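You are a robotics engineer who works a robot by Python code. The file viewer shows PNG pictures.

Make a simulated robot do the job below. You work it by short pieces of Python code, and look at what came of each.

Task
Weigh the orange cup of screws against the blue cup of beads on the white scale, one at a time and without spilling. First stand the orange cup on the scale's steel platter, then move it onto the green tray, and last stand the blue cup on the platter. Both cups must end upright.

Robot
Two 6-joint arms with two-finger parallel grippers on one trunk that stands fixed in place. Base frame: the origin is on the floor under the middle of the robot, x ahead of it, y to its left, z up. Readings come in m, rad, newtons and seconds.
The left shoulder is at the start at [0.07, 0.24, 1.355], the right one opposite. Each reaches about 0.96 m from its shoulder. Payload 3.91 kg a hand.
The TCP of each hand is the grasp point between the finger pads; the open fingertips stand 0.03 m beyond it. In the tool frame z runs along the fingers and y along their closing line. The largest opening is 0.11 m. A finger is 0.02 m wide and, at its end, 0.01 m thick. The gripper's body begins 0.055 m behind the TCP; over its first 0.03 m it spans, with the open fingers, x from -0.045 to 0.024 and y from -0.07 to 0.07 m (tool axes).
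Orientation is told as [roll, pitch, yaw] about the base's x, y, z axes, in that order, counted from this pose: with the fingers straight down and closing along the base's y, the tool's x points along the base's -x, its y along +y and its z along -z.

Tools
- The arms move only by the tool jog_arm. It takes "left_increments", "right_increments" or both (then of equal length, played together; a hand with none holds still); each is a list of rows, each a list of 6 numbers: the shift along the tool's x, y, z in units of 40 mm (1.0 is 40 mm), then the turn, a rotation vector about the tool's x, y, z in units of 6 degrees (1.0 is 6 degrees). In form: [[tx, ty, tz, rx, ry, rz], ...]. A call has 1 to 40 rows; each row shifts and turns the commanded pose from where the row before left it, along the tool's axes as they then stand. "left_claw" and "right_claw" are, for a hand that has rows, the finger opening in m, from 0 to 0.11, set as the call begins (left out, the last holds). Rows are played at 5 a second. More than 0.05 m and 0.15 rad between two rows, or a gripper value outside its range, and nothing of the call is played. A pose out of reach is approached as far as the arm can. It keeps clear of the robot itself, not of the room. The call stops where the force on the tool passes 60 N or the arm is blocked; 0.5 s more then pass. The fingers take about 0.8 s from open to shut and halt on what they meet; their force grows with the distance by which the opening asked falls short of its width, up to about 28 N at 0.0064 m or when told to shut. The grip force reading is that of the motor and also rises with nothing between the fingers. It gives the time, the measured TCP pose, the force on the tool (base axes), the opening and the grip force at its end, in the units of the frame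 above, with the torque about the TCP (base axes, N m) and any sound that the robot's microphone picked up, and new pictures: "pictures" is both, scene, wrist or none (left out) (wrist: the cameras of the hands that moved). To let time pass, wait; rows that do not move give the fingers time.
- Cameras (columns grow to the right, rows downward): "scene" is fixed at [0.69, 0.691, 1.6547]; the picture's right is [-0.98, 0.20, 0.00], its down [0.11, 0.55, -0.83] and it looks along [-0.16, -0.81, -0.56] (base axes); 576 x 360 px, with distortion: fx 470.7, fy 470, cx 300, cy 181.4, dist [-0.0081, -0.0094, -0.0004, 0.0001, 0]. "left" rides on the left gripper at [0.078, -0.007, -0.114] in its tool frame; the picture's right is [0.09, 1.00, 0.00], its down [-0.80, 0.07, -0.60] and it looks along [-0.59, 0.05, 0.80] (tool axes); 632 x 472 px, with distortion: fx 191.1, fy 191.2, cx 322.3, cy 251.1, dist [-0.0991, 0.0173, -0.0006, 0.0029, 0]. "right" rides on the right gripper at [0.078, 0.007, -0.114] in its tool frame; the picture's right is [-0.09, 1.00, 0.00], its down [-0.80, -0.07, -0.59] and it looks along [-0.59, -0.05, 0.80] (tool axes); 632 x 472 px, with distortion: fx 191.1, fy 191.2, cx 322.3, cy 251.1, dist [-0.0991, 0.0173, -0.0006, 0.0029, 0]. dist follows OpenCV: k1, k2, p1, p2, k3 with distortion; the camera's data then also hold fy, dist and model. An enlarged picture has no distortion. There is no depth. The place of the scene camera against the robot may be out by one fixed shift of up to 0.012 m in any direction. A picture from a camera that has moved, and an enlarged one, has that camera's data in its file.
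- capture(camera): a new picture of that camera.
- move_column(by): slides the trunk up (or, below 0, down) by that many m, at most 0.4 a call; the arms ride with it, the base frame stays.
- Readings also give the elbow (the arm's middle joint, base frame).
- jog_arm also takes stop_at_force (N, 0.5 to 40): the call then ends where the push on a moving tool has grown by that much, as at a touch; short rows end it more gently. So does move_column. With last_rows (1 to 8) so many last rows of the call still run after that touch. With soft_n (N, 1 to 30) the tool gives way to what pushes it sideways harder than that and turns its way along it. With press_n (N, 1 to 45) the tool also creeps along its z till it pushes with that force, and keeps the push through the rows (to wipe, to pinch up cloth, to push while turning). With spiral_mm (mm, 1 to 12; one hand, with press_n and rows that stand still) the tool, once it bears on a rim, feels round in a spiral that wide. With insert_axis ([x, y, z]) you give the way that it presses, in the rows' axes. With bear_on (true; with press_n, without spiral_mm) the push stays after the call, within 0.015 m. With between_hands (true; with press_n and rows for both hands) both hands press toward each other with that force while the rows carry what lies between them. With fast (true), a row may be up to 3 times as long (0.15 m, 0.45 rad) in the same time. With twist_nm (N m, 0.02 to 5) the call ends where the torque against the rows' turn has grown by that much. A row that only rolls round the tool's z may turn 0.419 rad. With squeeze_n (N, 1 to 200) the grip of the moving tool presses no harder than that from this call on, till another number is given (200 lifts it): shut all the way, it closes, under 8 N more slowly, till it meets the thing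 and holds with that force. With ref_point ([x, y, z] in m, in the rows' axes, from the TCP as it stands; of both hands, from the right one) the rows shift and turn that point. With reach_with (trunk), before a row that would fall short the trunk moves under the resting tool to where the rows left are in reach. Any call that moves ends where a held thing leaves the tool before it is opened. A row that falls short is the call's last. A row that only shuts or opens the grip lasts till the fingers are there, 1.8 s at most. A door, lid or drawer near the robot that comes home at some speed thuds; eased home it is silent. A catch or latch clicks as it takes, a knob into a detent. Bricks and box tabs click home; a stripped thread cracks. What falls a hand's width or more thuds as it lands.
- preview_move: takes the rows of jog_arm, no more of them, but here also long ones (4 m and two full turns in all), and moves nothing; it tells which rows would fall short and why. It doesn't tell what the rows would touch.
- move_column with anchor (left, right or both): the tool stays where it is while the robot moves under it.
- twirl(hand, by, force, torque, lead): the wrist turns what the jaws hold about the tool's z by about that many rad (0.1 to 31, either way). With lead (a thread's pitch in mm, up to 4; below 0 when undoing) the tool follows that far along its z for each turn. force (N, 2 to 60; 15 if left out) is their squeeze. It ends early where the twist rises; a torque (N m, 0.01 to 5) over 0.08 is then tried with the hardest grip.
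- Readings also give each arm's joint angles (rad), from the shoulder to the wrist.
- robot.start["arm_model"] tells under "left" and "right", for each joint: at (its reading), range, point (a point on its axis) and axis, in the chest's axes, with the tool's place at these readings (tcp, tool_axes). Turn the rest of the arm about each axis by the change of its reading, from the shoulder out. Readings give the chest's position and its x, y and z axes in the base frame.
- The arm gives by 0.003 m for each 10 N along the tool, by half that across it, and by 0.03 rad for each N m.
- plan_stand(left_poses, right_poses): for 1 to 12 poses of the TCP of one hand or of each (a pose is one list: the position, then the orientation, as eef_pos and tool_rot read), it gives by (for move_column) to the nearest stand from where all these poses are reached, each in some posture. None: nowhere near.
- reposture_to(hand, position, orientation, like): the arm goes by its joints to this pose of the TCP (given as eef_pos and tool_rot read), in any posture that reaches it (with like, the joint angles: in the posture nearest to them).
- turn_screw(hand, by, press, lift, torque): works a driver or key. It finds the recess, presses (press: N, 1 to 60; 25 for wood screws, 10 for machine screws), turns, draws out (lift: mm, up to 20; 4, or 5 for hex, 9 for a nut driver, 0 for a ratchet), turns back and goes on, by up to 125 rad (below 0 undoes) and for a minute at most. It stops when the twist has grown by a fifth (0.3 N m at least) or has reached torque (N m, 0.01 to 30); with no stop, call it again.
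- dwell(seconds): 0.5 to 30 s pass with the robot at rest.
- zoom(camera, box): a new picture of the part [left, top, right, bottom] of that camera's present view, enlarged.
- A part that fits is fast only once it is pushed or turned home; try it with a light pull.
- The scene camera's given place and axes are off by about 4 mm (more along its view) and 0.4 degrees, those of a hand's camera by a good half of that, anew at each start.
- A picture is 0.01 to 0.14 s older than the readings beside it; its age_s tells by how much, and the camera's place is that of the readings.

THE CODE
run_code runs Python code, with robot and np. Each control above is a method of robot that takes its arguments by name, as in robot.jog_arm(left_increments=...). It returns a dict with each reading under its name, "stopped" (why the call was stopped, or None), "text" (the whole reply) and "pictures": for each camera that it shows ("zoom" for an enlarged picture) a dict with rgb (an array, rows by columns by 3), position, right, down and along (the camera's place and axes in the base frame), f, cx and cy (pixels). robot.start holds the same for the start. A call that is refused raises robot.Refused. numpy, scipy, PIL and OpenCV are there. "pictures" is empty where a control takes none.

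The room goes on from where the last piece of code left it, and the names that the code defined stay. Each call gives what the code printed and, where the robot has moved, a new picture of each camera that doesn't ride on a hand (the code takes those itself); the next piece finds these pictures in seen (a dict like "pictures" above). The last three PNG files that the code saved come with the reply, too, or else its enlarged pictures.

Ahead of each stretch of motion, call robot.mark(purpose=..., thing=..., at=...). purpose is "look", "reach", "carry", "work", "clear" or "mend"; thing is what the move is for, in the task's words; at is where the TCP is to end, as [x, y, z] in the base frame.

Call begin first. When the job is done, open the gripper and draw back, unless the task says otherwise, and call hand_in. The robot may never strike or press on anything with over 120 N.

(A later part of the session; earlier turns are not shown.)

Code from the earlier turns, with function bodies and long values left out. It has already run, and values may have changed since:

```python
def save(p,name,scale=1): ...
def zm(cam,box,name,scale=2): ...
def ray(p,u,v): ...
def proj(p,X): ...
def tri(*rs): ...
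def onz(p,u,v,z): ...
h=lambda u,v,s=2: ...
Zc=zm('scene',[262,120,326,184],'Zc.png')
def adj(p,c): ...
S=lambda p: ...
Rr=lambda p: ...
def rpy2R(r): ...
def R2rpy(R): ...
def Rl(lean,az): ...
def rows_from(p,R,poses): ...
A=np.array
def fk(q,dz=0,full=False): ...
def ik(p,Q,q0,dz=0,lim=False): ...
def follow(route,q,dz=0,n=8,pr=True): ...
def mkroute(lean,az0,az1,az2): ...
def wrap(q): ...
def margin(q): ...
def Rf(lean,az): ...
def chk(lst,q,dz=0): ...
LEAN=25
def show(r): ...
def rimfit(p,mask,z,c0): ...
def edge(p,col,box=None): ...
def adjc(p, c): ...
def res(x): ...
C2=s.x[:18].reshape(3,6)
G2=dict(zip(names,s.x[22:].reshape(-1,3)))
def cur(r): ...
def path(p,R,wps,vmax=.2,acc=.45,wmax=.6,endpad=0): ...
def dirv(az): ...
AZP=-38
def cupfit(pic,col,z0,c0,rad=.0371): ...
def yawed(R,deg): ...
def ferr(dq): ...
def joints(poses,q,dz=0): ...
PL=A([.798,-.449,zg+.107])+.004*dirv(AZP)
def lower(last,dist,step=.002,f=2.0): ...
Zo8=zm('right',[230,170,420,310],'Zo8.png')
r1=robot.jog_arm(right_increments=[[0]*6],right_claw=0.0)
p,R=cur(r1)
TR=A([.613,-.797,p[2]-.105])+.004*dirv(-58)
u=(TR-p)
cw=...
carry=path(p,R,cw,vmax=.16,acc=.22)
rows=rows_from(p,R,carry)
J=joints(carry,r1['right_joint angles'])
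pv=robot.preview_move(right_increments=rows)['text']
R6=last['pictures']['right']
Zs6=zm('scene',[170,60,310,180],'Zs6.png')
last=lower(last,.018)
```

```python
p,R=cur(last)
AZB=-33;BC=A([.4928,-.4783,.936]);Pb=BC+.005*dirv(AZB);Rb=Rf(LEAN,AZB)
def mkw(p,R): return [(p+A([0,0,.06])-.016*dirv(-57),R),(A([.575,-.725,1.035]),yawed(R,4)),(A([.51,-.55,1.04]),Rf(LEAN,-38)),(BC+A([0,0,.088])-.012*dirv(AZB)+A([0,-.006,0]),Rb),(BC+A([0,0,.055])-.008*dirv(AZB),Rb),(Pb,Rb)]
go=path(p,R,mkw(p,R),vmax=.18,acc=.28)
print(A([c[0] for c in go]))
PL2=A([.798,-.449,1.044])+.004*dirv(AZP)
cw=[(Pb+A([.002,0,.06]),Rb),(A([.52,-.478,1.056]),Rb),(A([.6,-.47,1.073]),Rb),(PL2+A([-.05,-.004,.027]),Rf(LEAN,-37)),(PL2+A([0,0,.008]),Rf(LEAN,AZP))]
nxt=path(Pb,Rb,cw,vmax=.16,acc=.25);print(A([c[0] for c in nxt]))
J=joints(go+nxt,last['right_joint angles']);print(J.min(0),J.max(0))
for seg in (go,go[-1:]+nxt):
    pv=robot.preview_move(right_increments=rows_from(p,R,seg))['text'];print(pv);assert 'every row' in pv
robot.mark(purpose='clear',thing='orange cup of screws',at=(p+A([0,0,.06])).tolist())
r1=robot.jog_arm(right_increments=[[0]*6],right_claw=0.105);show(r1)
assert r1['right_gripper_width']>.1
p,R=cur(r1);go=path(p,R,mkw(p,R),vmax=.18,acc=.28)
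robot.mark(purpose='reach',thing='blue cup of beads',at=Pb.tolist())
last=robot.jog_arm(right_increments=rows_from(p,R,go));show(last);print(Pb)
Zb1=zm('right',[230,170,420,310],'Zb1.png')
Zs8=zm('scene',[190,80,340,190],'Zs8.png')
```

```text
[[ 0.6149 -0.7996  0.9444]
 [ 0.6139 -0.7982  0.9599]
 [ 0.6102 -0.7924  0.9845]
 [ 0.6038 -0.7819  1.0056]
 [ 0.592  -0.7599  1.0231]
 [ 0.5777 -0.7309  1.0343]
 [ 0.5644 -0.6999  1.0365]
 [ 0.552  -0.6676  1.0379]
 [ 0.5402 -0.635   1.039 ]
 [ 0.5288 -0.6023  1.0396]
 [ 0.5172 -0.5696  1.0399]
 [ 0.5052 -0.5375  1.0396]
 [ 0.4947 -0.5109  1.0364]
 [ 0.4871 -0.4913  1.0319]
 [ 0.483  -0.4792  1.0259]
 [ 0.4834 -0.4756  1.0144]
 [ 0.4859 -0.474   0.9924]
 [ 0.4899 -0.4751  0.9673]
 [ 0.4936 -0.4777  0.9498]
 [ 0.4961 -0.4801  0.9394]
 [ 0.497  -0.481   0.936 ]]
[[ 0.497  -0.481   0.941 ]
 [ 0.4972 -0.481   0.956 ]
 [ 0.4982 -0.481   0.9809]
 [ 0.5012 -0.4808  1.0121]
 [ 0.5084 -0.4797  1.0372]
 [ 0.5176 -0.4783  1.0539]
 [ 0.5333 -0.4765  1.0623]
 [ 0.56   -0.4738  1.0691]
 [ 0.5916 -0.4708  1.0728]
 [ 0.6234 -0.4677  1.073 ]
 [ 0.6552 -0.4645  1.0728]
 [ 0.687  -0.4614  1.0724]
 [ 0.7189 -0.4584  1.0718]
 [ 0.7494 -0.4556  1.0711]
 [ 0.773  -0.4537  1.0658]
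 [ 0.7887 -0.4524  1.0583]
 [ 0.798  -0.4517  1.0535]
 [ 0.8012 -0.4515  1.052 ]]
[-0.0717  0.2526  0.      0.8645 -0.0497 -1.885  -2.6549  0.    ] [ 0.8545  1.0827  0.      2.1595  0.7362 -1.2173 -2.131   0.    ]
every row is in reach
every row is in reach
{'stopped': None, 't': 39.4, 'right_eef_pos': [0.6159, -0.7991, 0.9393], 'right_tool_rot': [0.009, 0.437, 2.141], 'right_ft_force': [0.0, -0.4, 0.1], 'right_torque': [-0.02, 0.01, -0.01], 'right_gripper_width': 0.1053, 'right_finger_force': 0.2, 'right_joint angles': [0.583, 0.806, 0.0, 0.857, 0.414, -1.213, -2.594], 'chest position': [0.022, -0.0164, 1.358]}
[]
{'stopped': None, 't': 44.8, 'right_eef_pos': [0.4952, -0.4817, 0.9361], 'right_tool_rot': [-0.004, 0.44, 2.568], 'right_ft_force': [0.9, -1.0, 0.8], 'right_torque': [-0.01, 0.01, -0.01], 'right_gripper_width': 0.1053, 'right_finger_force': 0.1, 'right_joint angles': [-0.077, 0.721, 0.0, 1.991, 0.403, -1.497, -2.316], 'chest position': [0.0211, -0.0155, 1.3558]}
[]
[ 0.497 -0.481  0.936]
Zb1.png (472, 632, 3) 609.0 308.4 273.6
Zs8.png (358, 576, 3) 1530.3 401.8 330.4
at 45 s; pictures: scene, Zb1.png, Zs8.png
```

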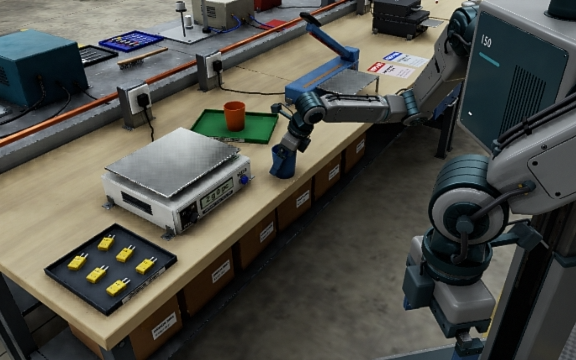

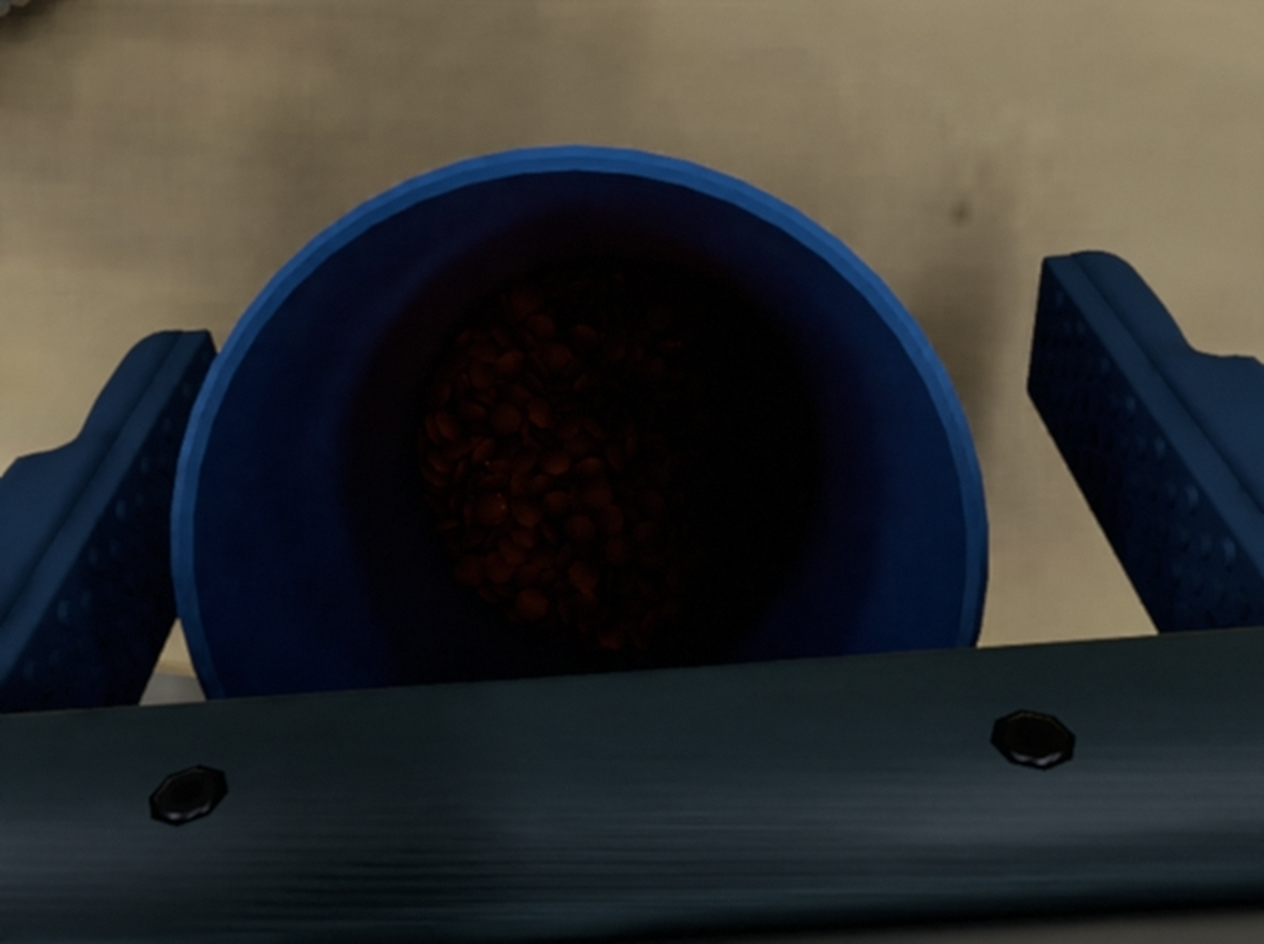

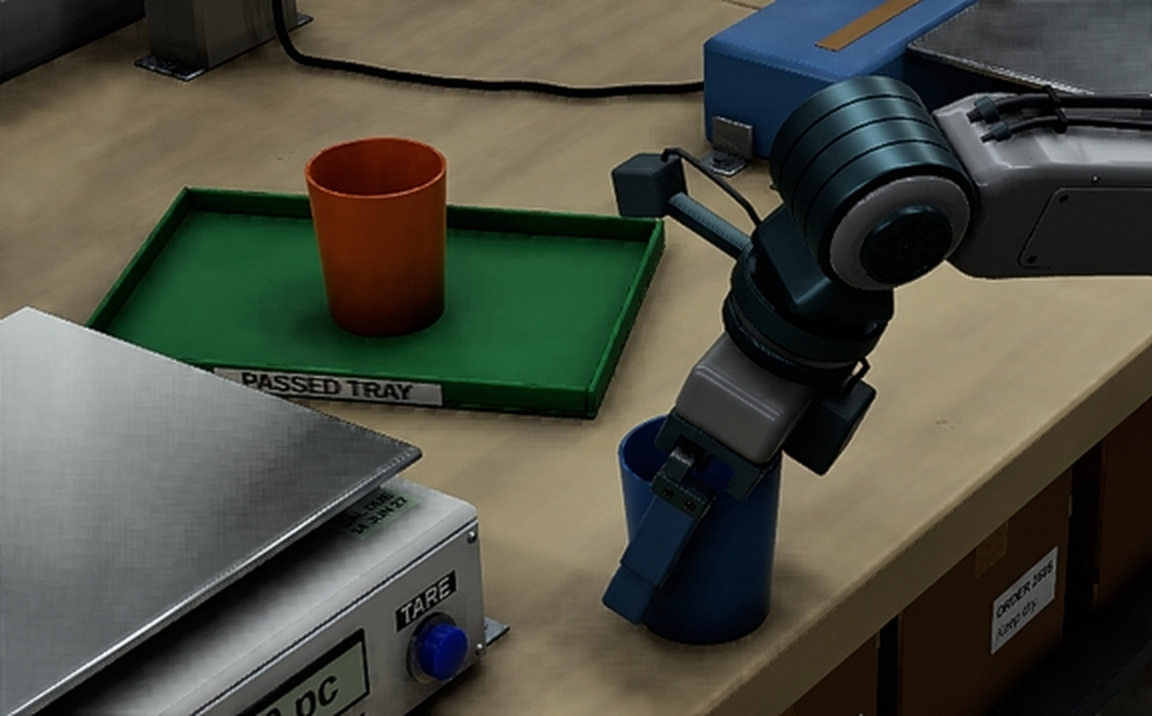

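```python
p,R=cur(last)
tgt=p-.004*R[:,1]+.0028*dirv(AZB);tgt[2]=p[2]
robot.mark(purpose='reach',thing='blue cup of beads',at=tgt.tolist())
r1=robot.jog_arm(right_increments=rows_from(p,R,[(tgt,R)]),right_claw=0.088);show(r1)
last=robot.jog_arm(right_increments=[[0]*6],right_claw=0.0);show(last)
Zb2=zm('right',[230,170,420,310],'Zb2.png')
```

```text
{'stopped': None, 't': 45.6, 'right_eef_pos': [0.4998, -0.4804, 0.9329], 'right_tool_rot': [-0.003, 0.437, 2.568], 'right_ft_force': [-0.1, 0.0, -0.7], 'right_torque': [-0.01, 0.01, -0.02], 'right_gripper_width': 0.0885, 'right_finger_force': 0.0, 'right_joint angles': [-0.061, 0.703, 0.0, 1.979, 0.396, -1.506, -2.332], 'chest position': [0.0214, -0.0154, 1.3558]}
[]
{'stopped': None, 't': 47.3, 'right_eef_pos': [0.5001, -0.4803, 0.933], 'right_tool_rot': [-0.001, 0.433, 2.572], 'right_ft_force': [-0.8, 0.5, 0.2], 'right_torque': [0.01, 0.01, 0.01], 'right_gripper_width': 0.0717, 'right_finger_force': 28.3, 'right_joint angles': [-0.056, 0.7, 0.0, 1.977, 0.393, -1.511, -2.339], 'chest position': [0.021, -0.0155, 1.3558]}
[]
Zb2.png (472, 632, 3) 609.0 308.4 273.6
at 47 s; pictures: scene, Zb2.png
```

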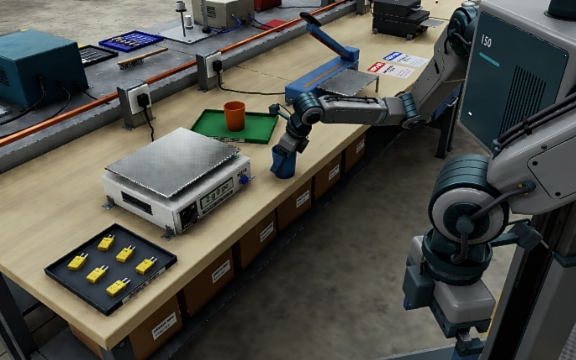

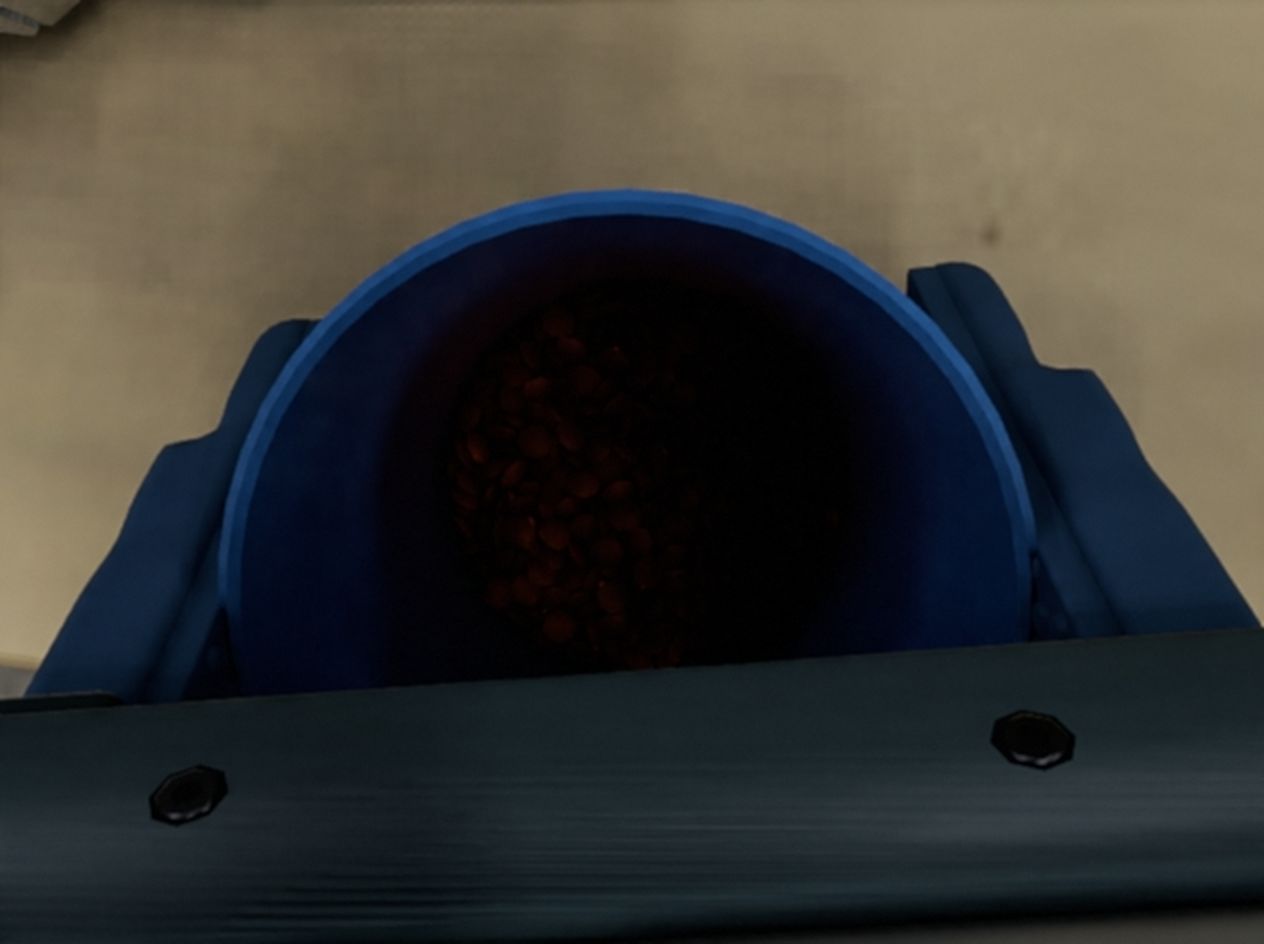

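```python
p,R=cur(last)
PL2=A([.798,-.449,1.042])+.005*dirv(AZP)
cw=[(p+A([.002,0,.06]),R),(A([.52,-.478,1.056]),R),(A([.6,-.47,1.073]),R),(PL2+A([-.05,-.004,.029]),yawed(R,-4)),(PL2+A([0,0,.009]),yawed(R,-5))]
carry=path(p,R,cw,vmax=.16,acc=.22);rows=rows_from(p,R,carry)
pv=robot.preview_move(right_increments=rows)['text'];print(pv);assert 'every row' in pv
robot.mark(purpose='carry',thing='blue cup of beads',at=PL2.tolist())
last=robot.jog_arm(right_increments=rows);show(last)
Zb3=zm('right',[230,170,420,310],'Zb3.png',1)
Zs9=zm('scene',[130,100,300,230],'Zs9.png')
```

```text
every row is in reach
{'stopped': None, 't': 51.7, 'right_eef_pos': [0.8012, -0.4533, 1.0546], 'right_tool_rot': [-0.002, 0.436, 2.477], 'right_ft_force': [0.1, -0.3, -0.3], 'right_torque': [-0.01, -0.01, 0.0], 'right_gripper_width': 0.0717, 'right_finger_force': 28.0, 'right_joint angles': [0.86, 0.258, 0.0, 1.122, -0.042, -1.592, -2.651], 'chest position': [0.0234, -0.0155, 1.3569]}
[]
Zb3.png (472, 632, 3) 609.0 308.4 273.6
Zs9.png (358, 576, 3) 1294.1 522.0 224.2
at 52 s; pictures: scene, Zb3.png, Zs9.png
```

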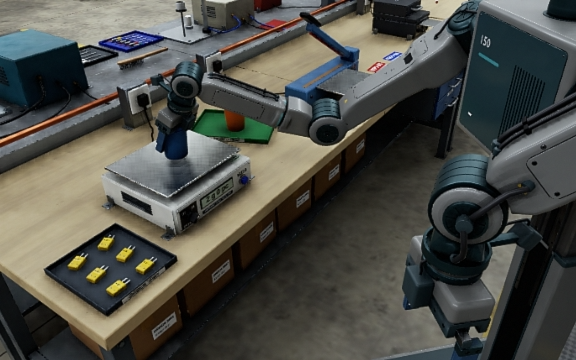

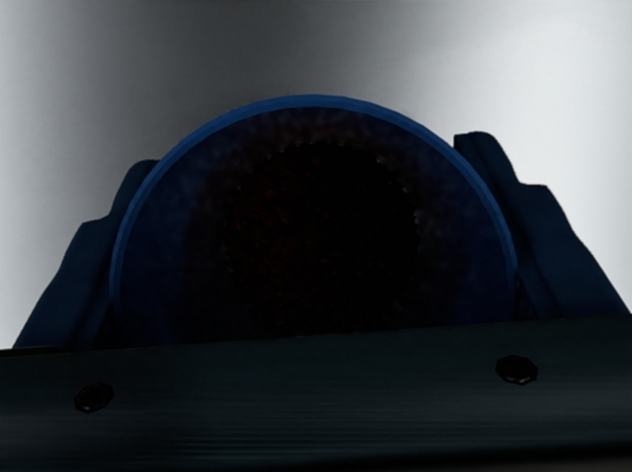

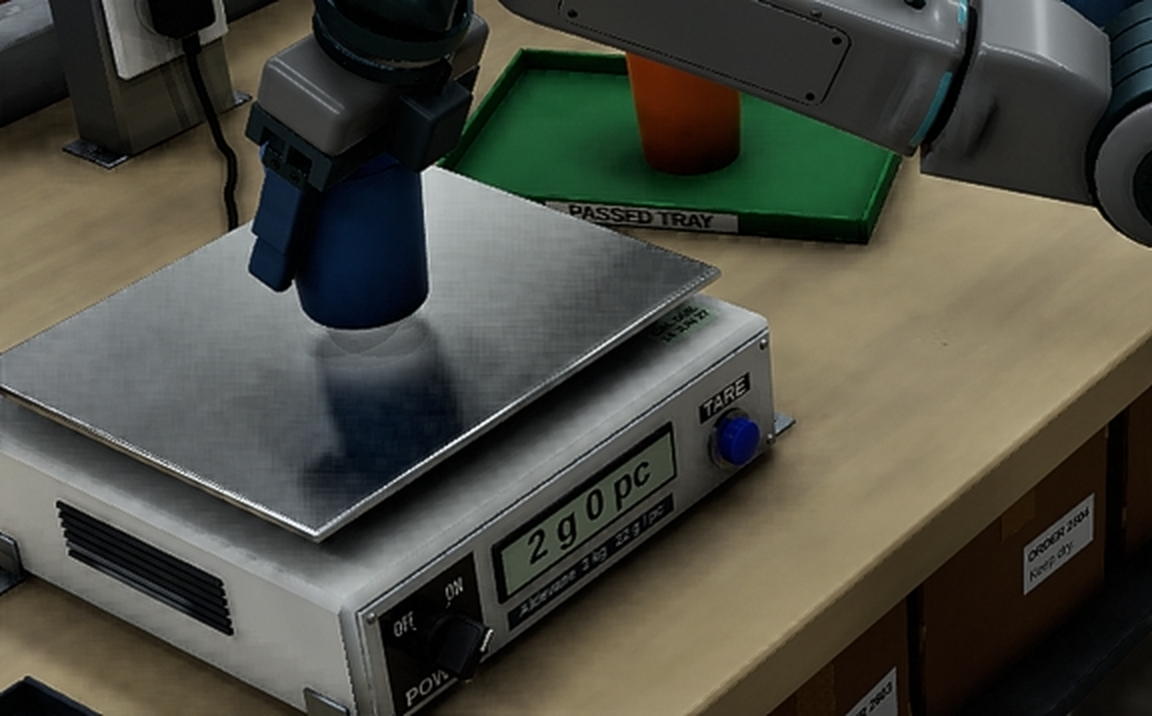

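```python
Zp1=zm('right',[180,100,480,300],'Zp1.png')
Zp2=zm('scene',[100,120,245,205],'Zp2.png')
Zp3=zm('scene',[150,135,200,175],'Zp3.png')
```

```text
Zp1.png (472, 632, 3) 357.8 302.3 346.4
Zp2.png (358, 576, 3) 1864.2 793.7 254.0
Zp3.png (358, 576, 3) 4208.4 1406.4 415.5
at 52 s; pictures: Zp1.png, Zp2.png, Zp3.png
```

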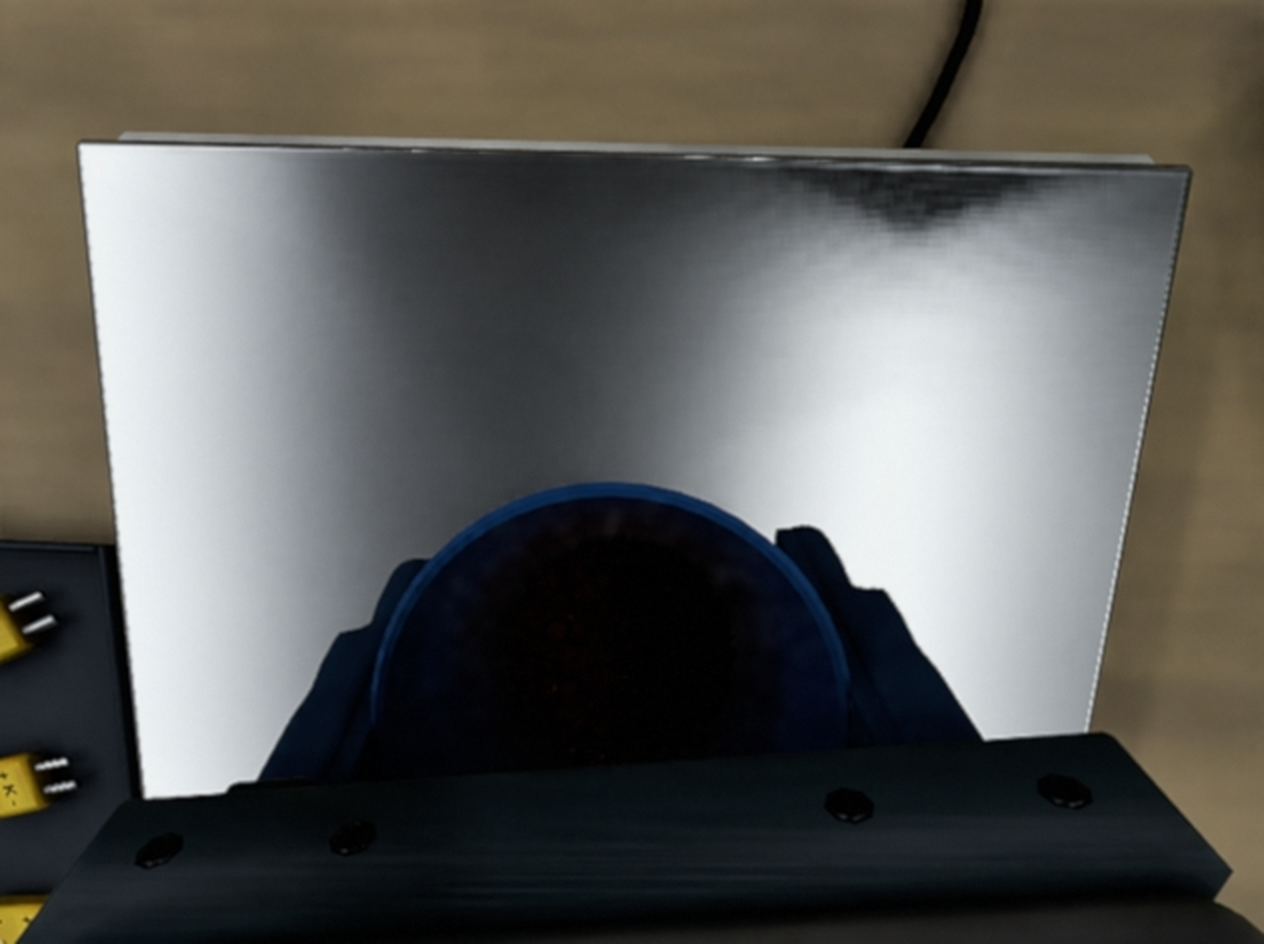

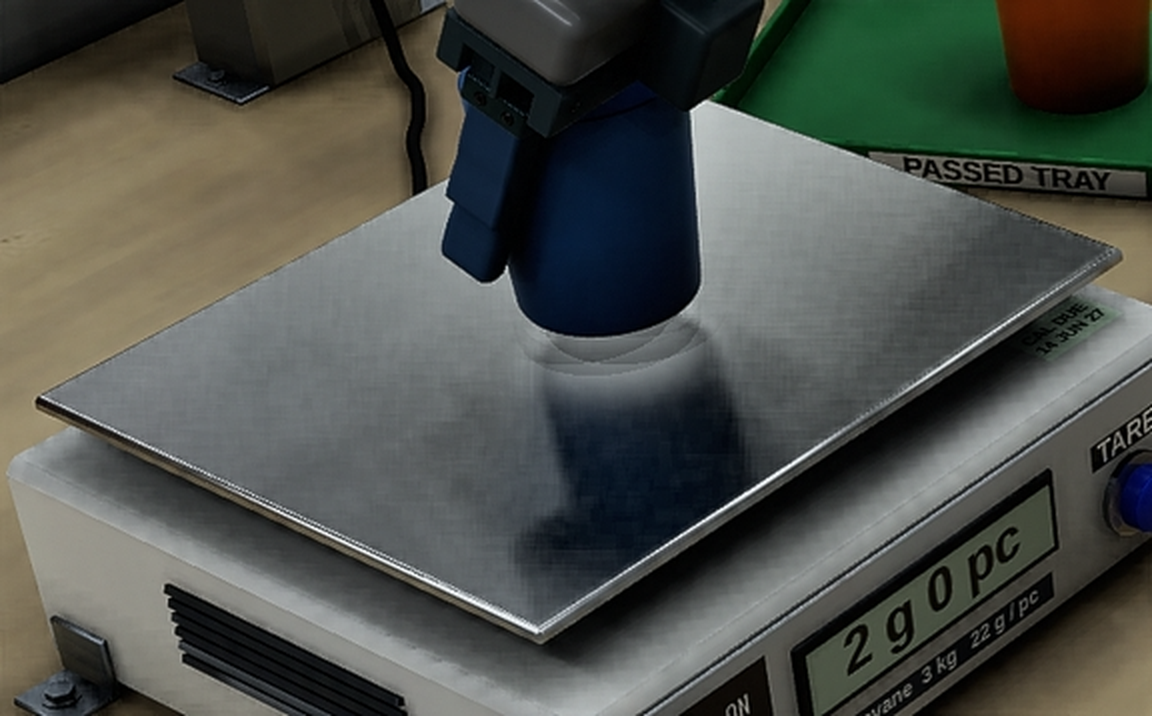

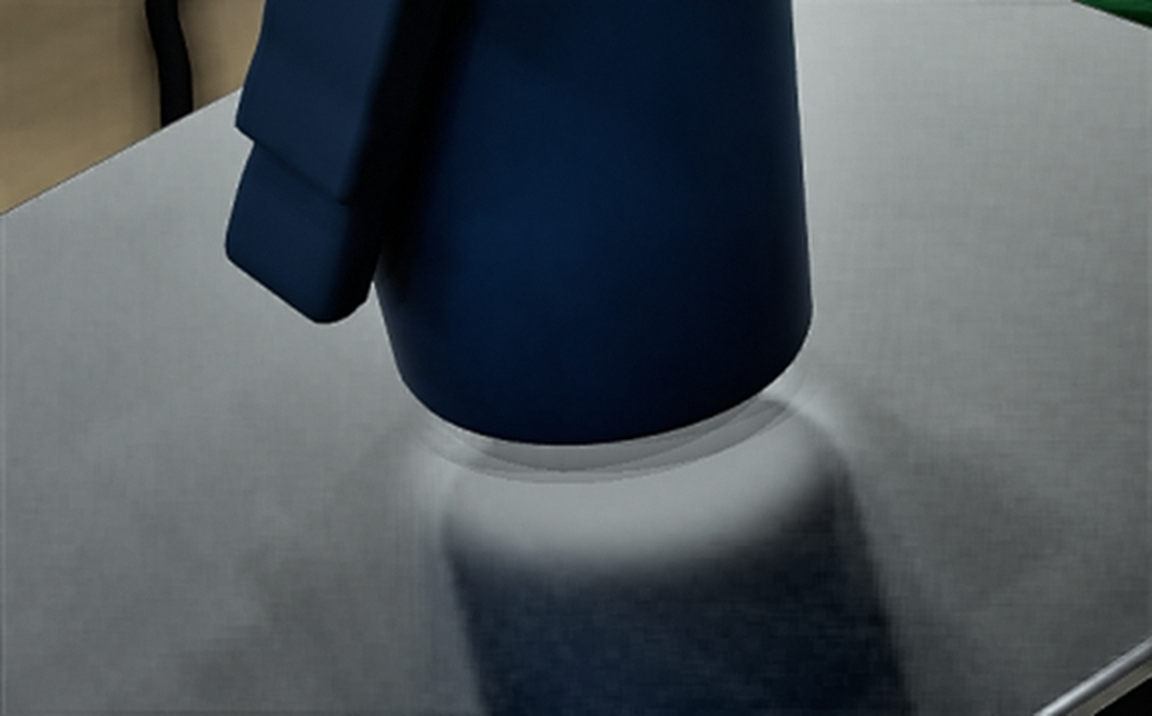

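```python
last=lower(last,.02);show(last)
Zs10=zm('scene',[130,110,260,230],'Zs10.png')
```

```text
{'stopped': "stopped in row 8 (right hand): the force on the tool changed by as much as was asked; the commanded pose now lies on the row's line, as far along as the tool got", 't': 53.9, 'right_eef_pos': [0.8009, -0.4545, 1.0455], 'right_tool_rot': [-0.003, 0.435, 2.478], 'right_ft_force': [1.0, -0.2, 1.4], 'right_torque': [0.05, -0.02, 0.0], 'right_gripper_width': 0.0717, 'right_finger_force': 28.1, 'right_joint angles': [0.85, 0.258, 0.0, 1.11, -0.04, -1.569, -2.646], 'chest position': [0.0231, -0.0155, 1.3569]}
[]
Zs10.png (358, 576, 3) 1401.8 601.0 213.1
at 54 s; pictures: scene, Zs10.png
```

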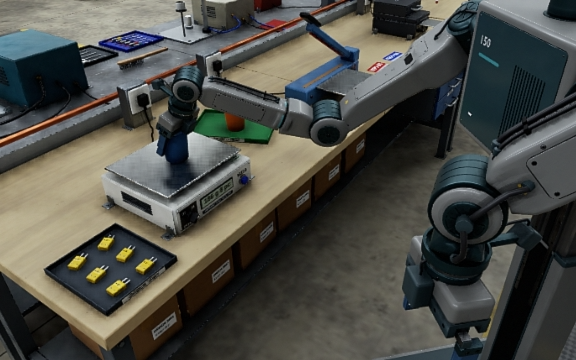

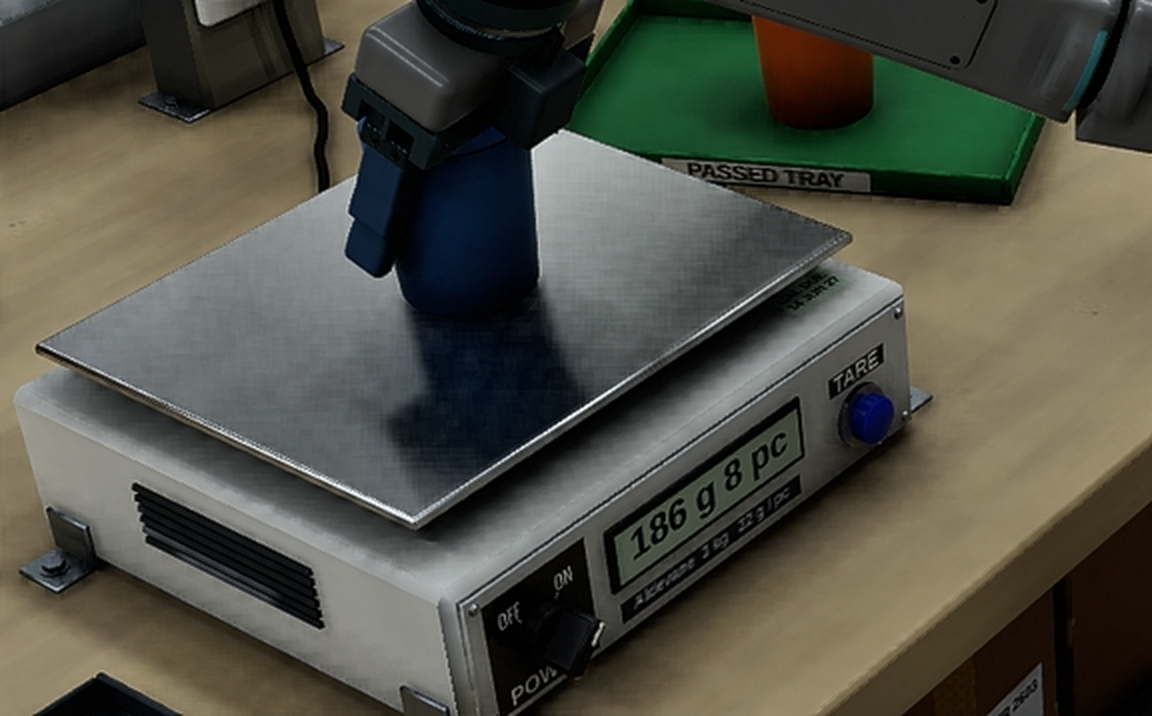

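```python
p,R=cur(last)
END=p+A([0,0,.125])-.075*dirv(AZP)
def mk2(p,R): return [(p+A([0,0,.06])-.02*dirv(AZP),R),(END,Rf(33,AZP))]
go=path(p,R,mk2(p,R),vmax=.16,acc=.28)
J=joints(go,last['right_joint angles']);print(J.min(0),J.max(0))
pv=robot.preview_move(right_increments=rows_from(p,R,go))['text'];print(pv);assert 'every row' in pv
robot.mark(purpose='clear',thing='blue cup of beads',at=END.tolist())
r1=robot.jog_arm(right_increments=[[0]*6],right_claw=0.11);show(r1)
assert r1['right_gripper_width']>.1
p,R=cur(r1)
last=robot.jog_arm(right_increments=rows_from(p,R,path(p,R,mk2(p,R),vmax=.16,acc=.28)),pictures='wrist');show(last)
save(last['pictures']['right'],'R7.png',2)
Zs11=zm('scene',[100,85,330,230],'Zs11.png')
Zs12=zm('scene',[185,165,255,225],'Zs12.png',1)
```

```text
[ 0.8148  0.2069  0.      1.1117 -0.1625 -1.8586 -2.6803  0.    ] [ 0.874   0.2585  0.      1.5544 -0.0413 -1.5749 -2.6484  0.    ]
every row is in reach
{'stopped': None, 't': 54.7, 'right_eef_pos': [0.8013, -0.4543, 1.0433], 'right_tool_rot': [-0.003, 0.433, 2.478], 'right_ft_force': [-0.5, 0.5, 0.0], 'right_torque': [-0.01, 0.0, 0.02], 'right_gripper_width': 0.1098, 'right_finger_force': 0.1, 'right_joint angles': [0.85, 0.26, 0.0, 1.11, -0.038, -1.571, -2.648], 'chest position': [0.0232, -0.0155, 1.3569]}
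[]
{'stopped': None, 't': 57.4, 'right_eef_pos': [0.7432, -0.407, 1.1702], 'right_tool_rot': [0.002, 0.581, 2.478], 'right_ft_force': [-0.5, 0.2, -0.7], 'right_torque': [-0.01, -0.01, -0.01], 'right_gripper_width': 0.1098, 'right_finger_force': 0.0, 'right_joint angles': [0.815, 0.206, 0.0, 1.562, -0.166, -1.864, -2.681], 'chest position': [0.023, -0.0153, 1.3569]}
[]
Zs11.png (358, 576, 3) 1159.3 497.8 238.0
Zs12.png (358, 576, 3) 2805.6 765.0 97.8
at 57 s; pictures: scene, R7.png, Zs11.png, Zs12.png
```

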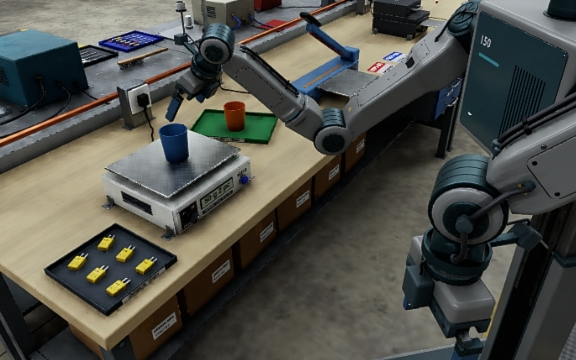

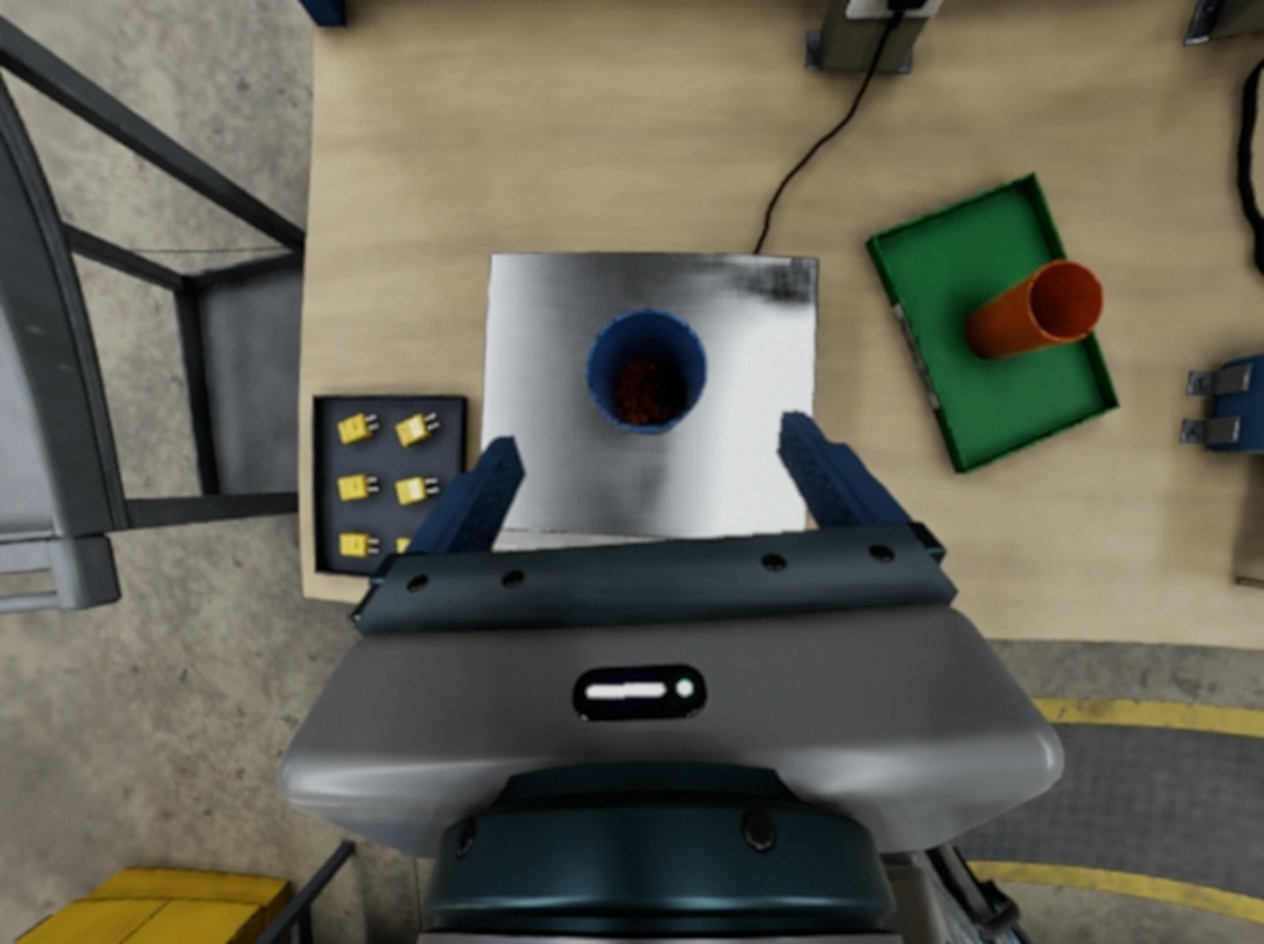

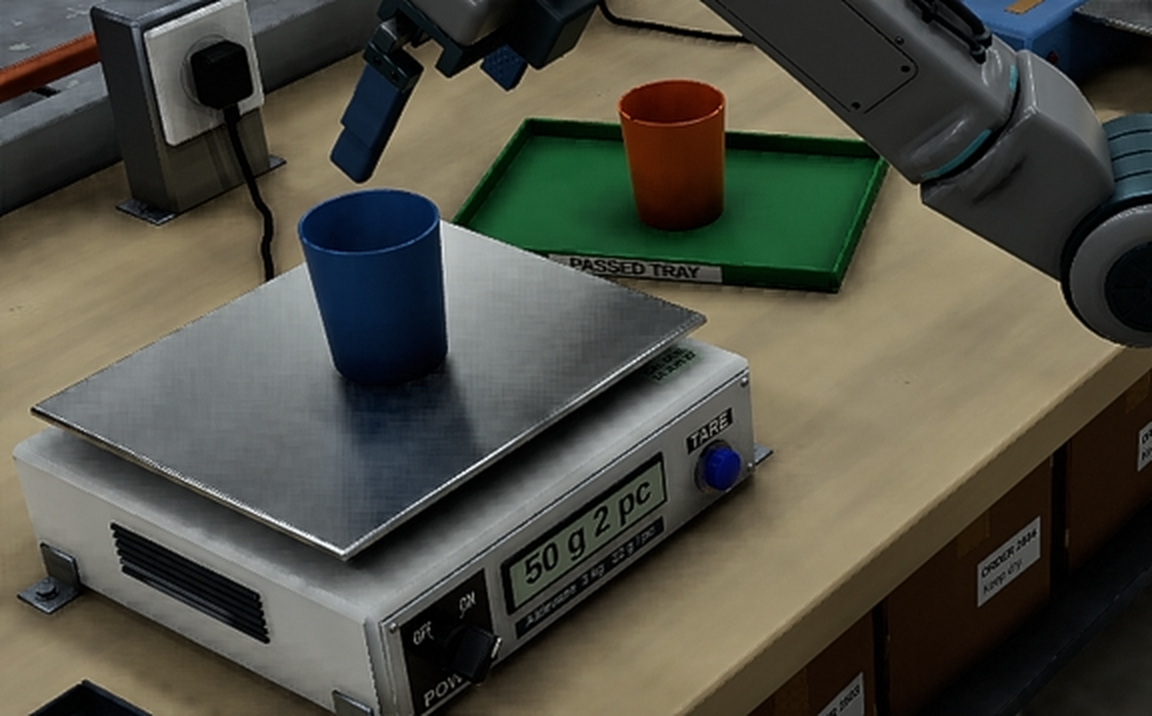

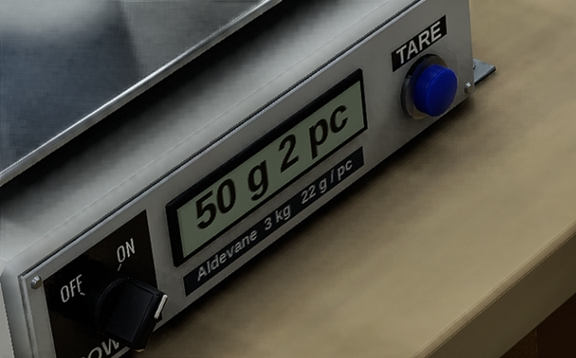

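```python
a=zm('scene',[250,120,350,185],'F1.png')
b=zm('scene',[260,170,430,330],'F2.png')
c=zm('right',[400,70,632,340],'F3.png')
```

```text
F1.png (358, 576, 3) 2591.4 287.9 338.4
F2.png (358, 576, 3) 1050.4 187.3 25.4
F3.png (472, 632, 3) 291.4 0.5 317.3
at 57 s; pictures: F1.png, F2.png, F3.png
```

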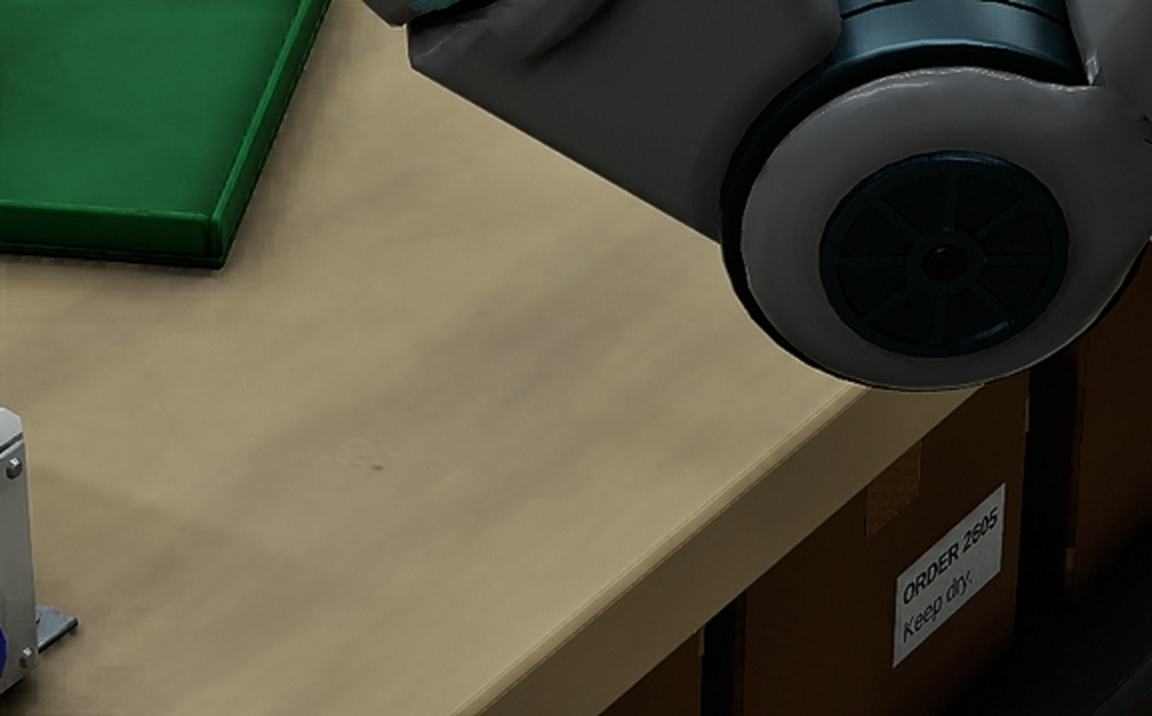

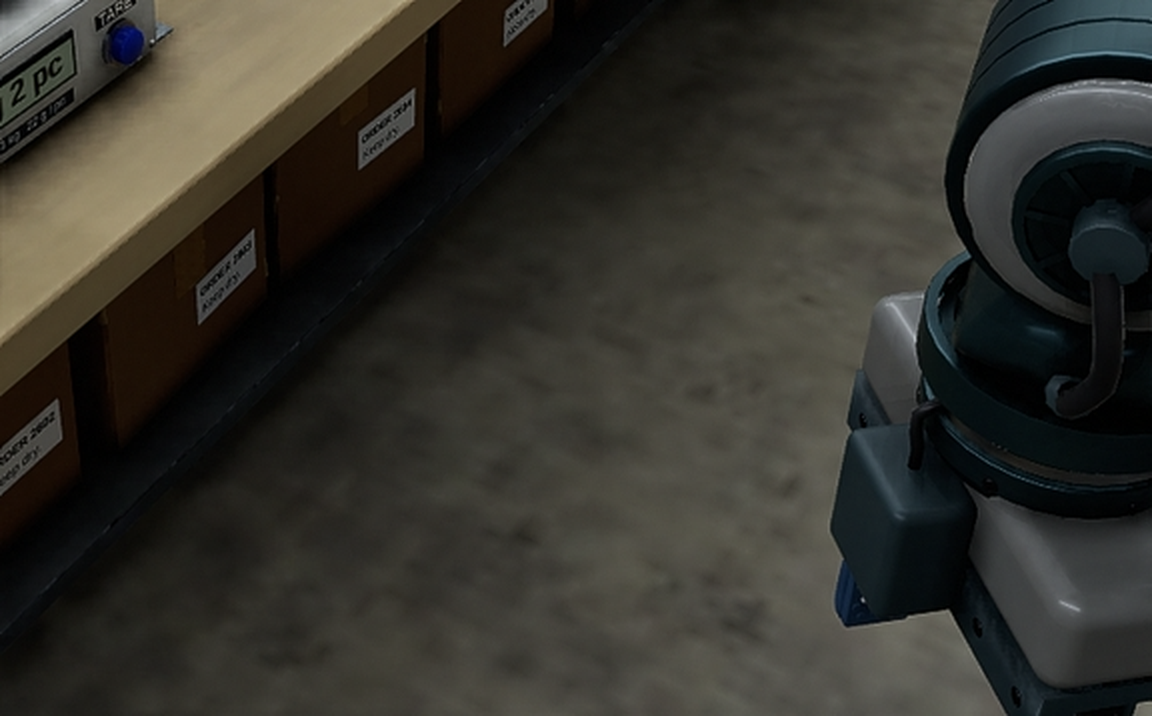

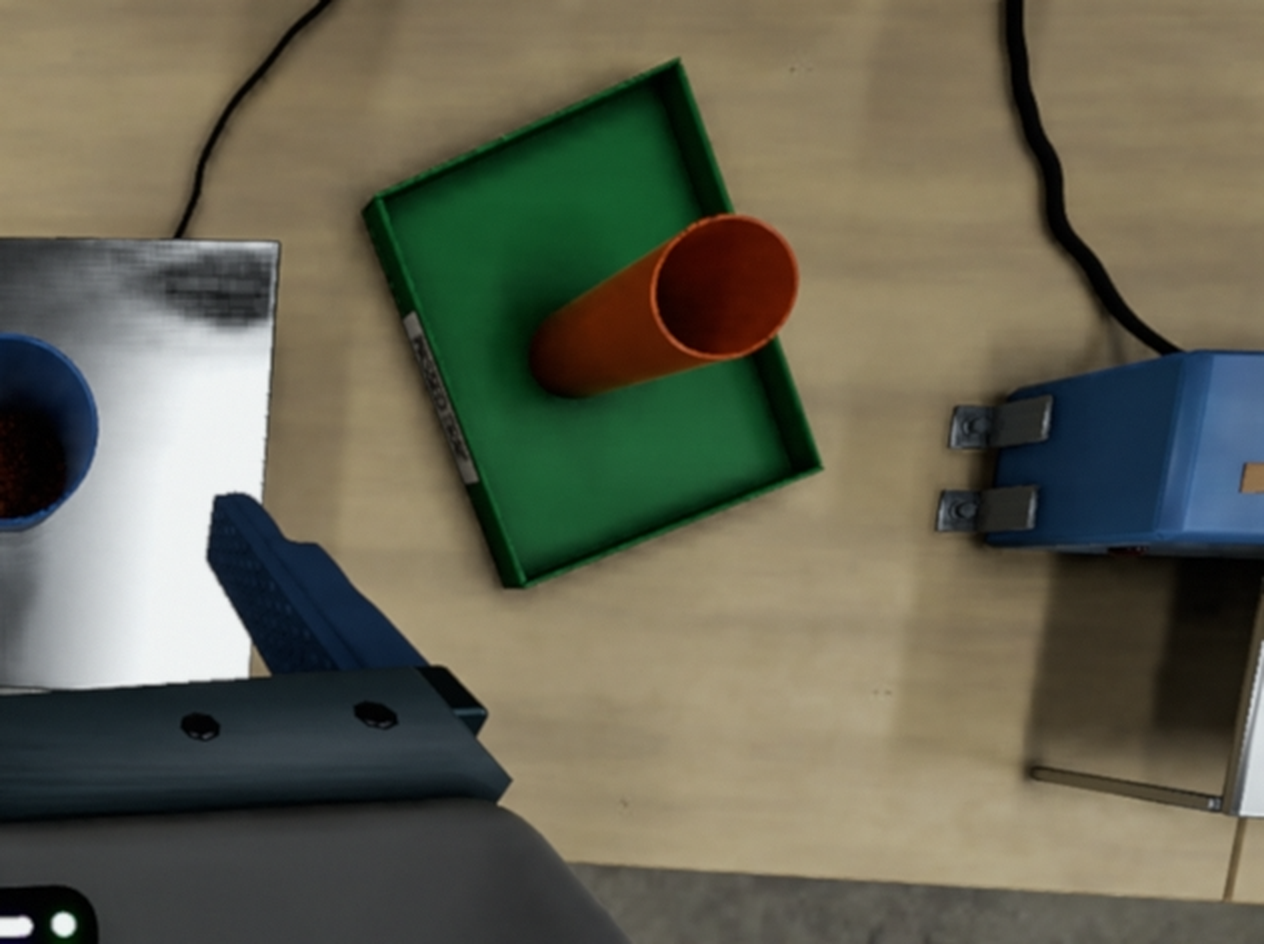

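Request:
hand_in()

```text
Handed in.
```

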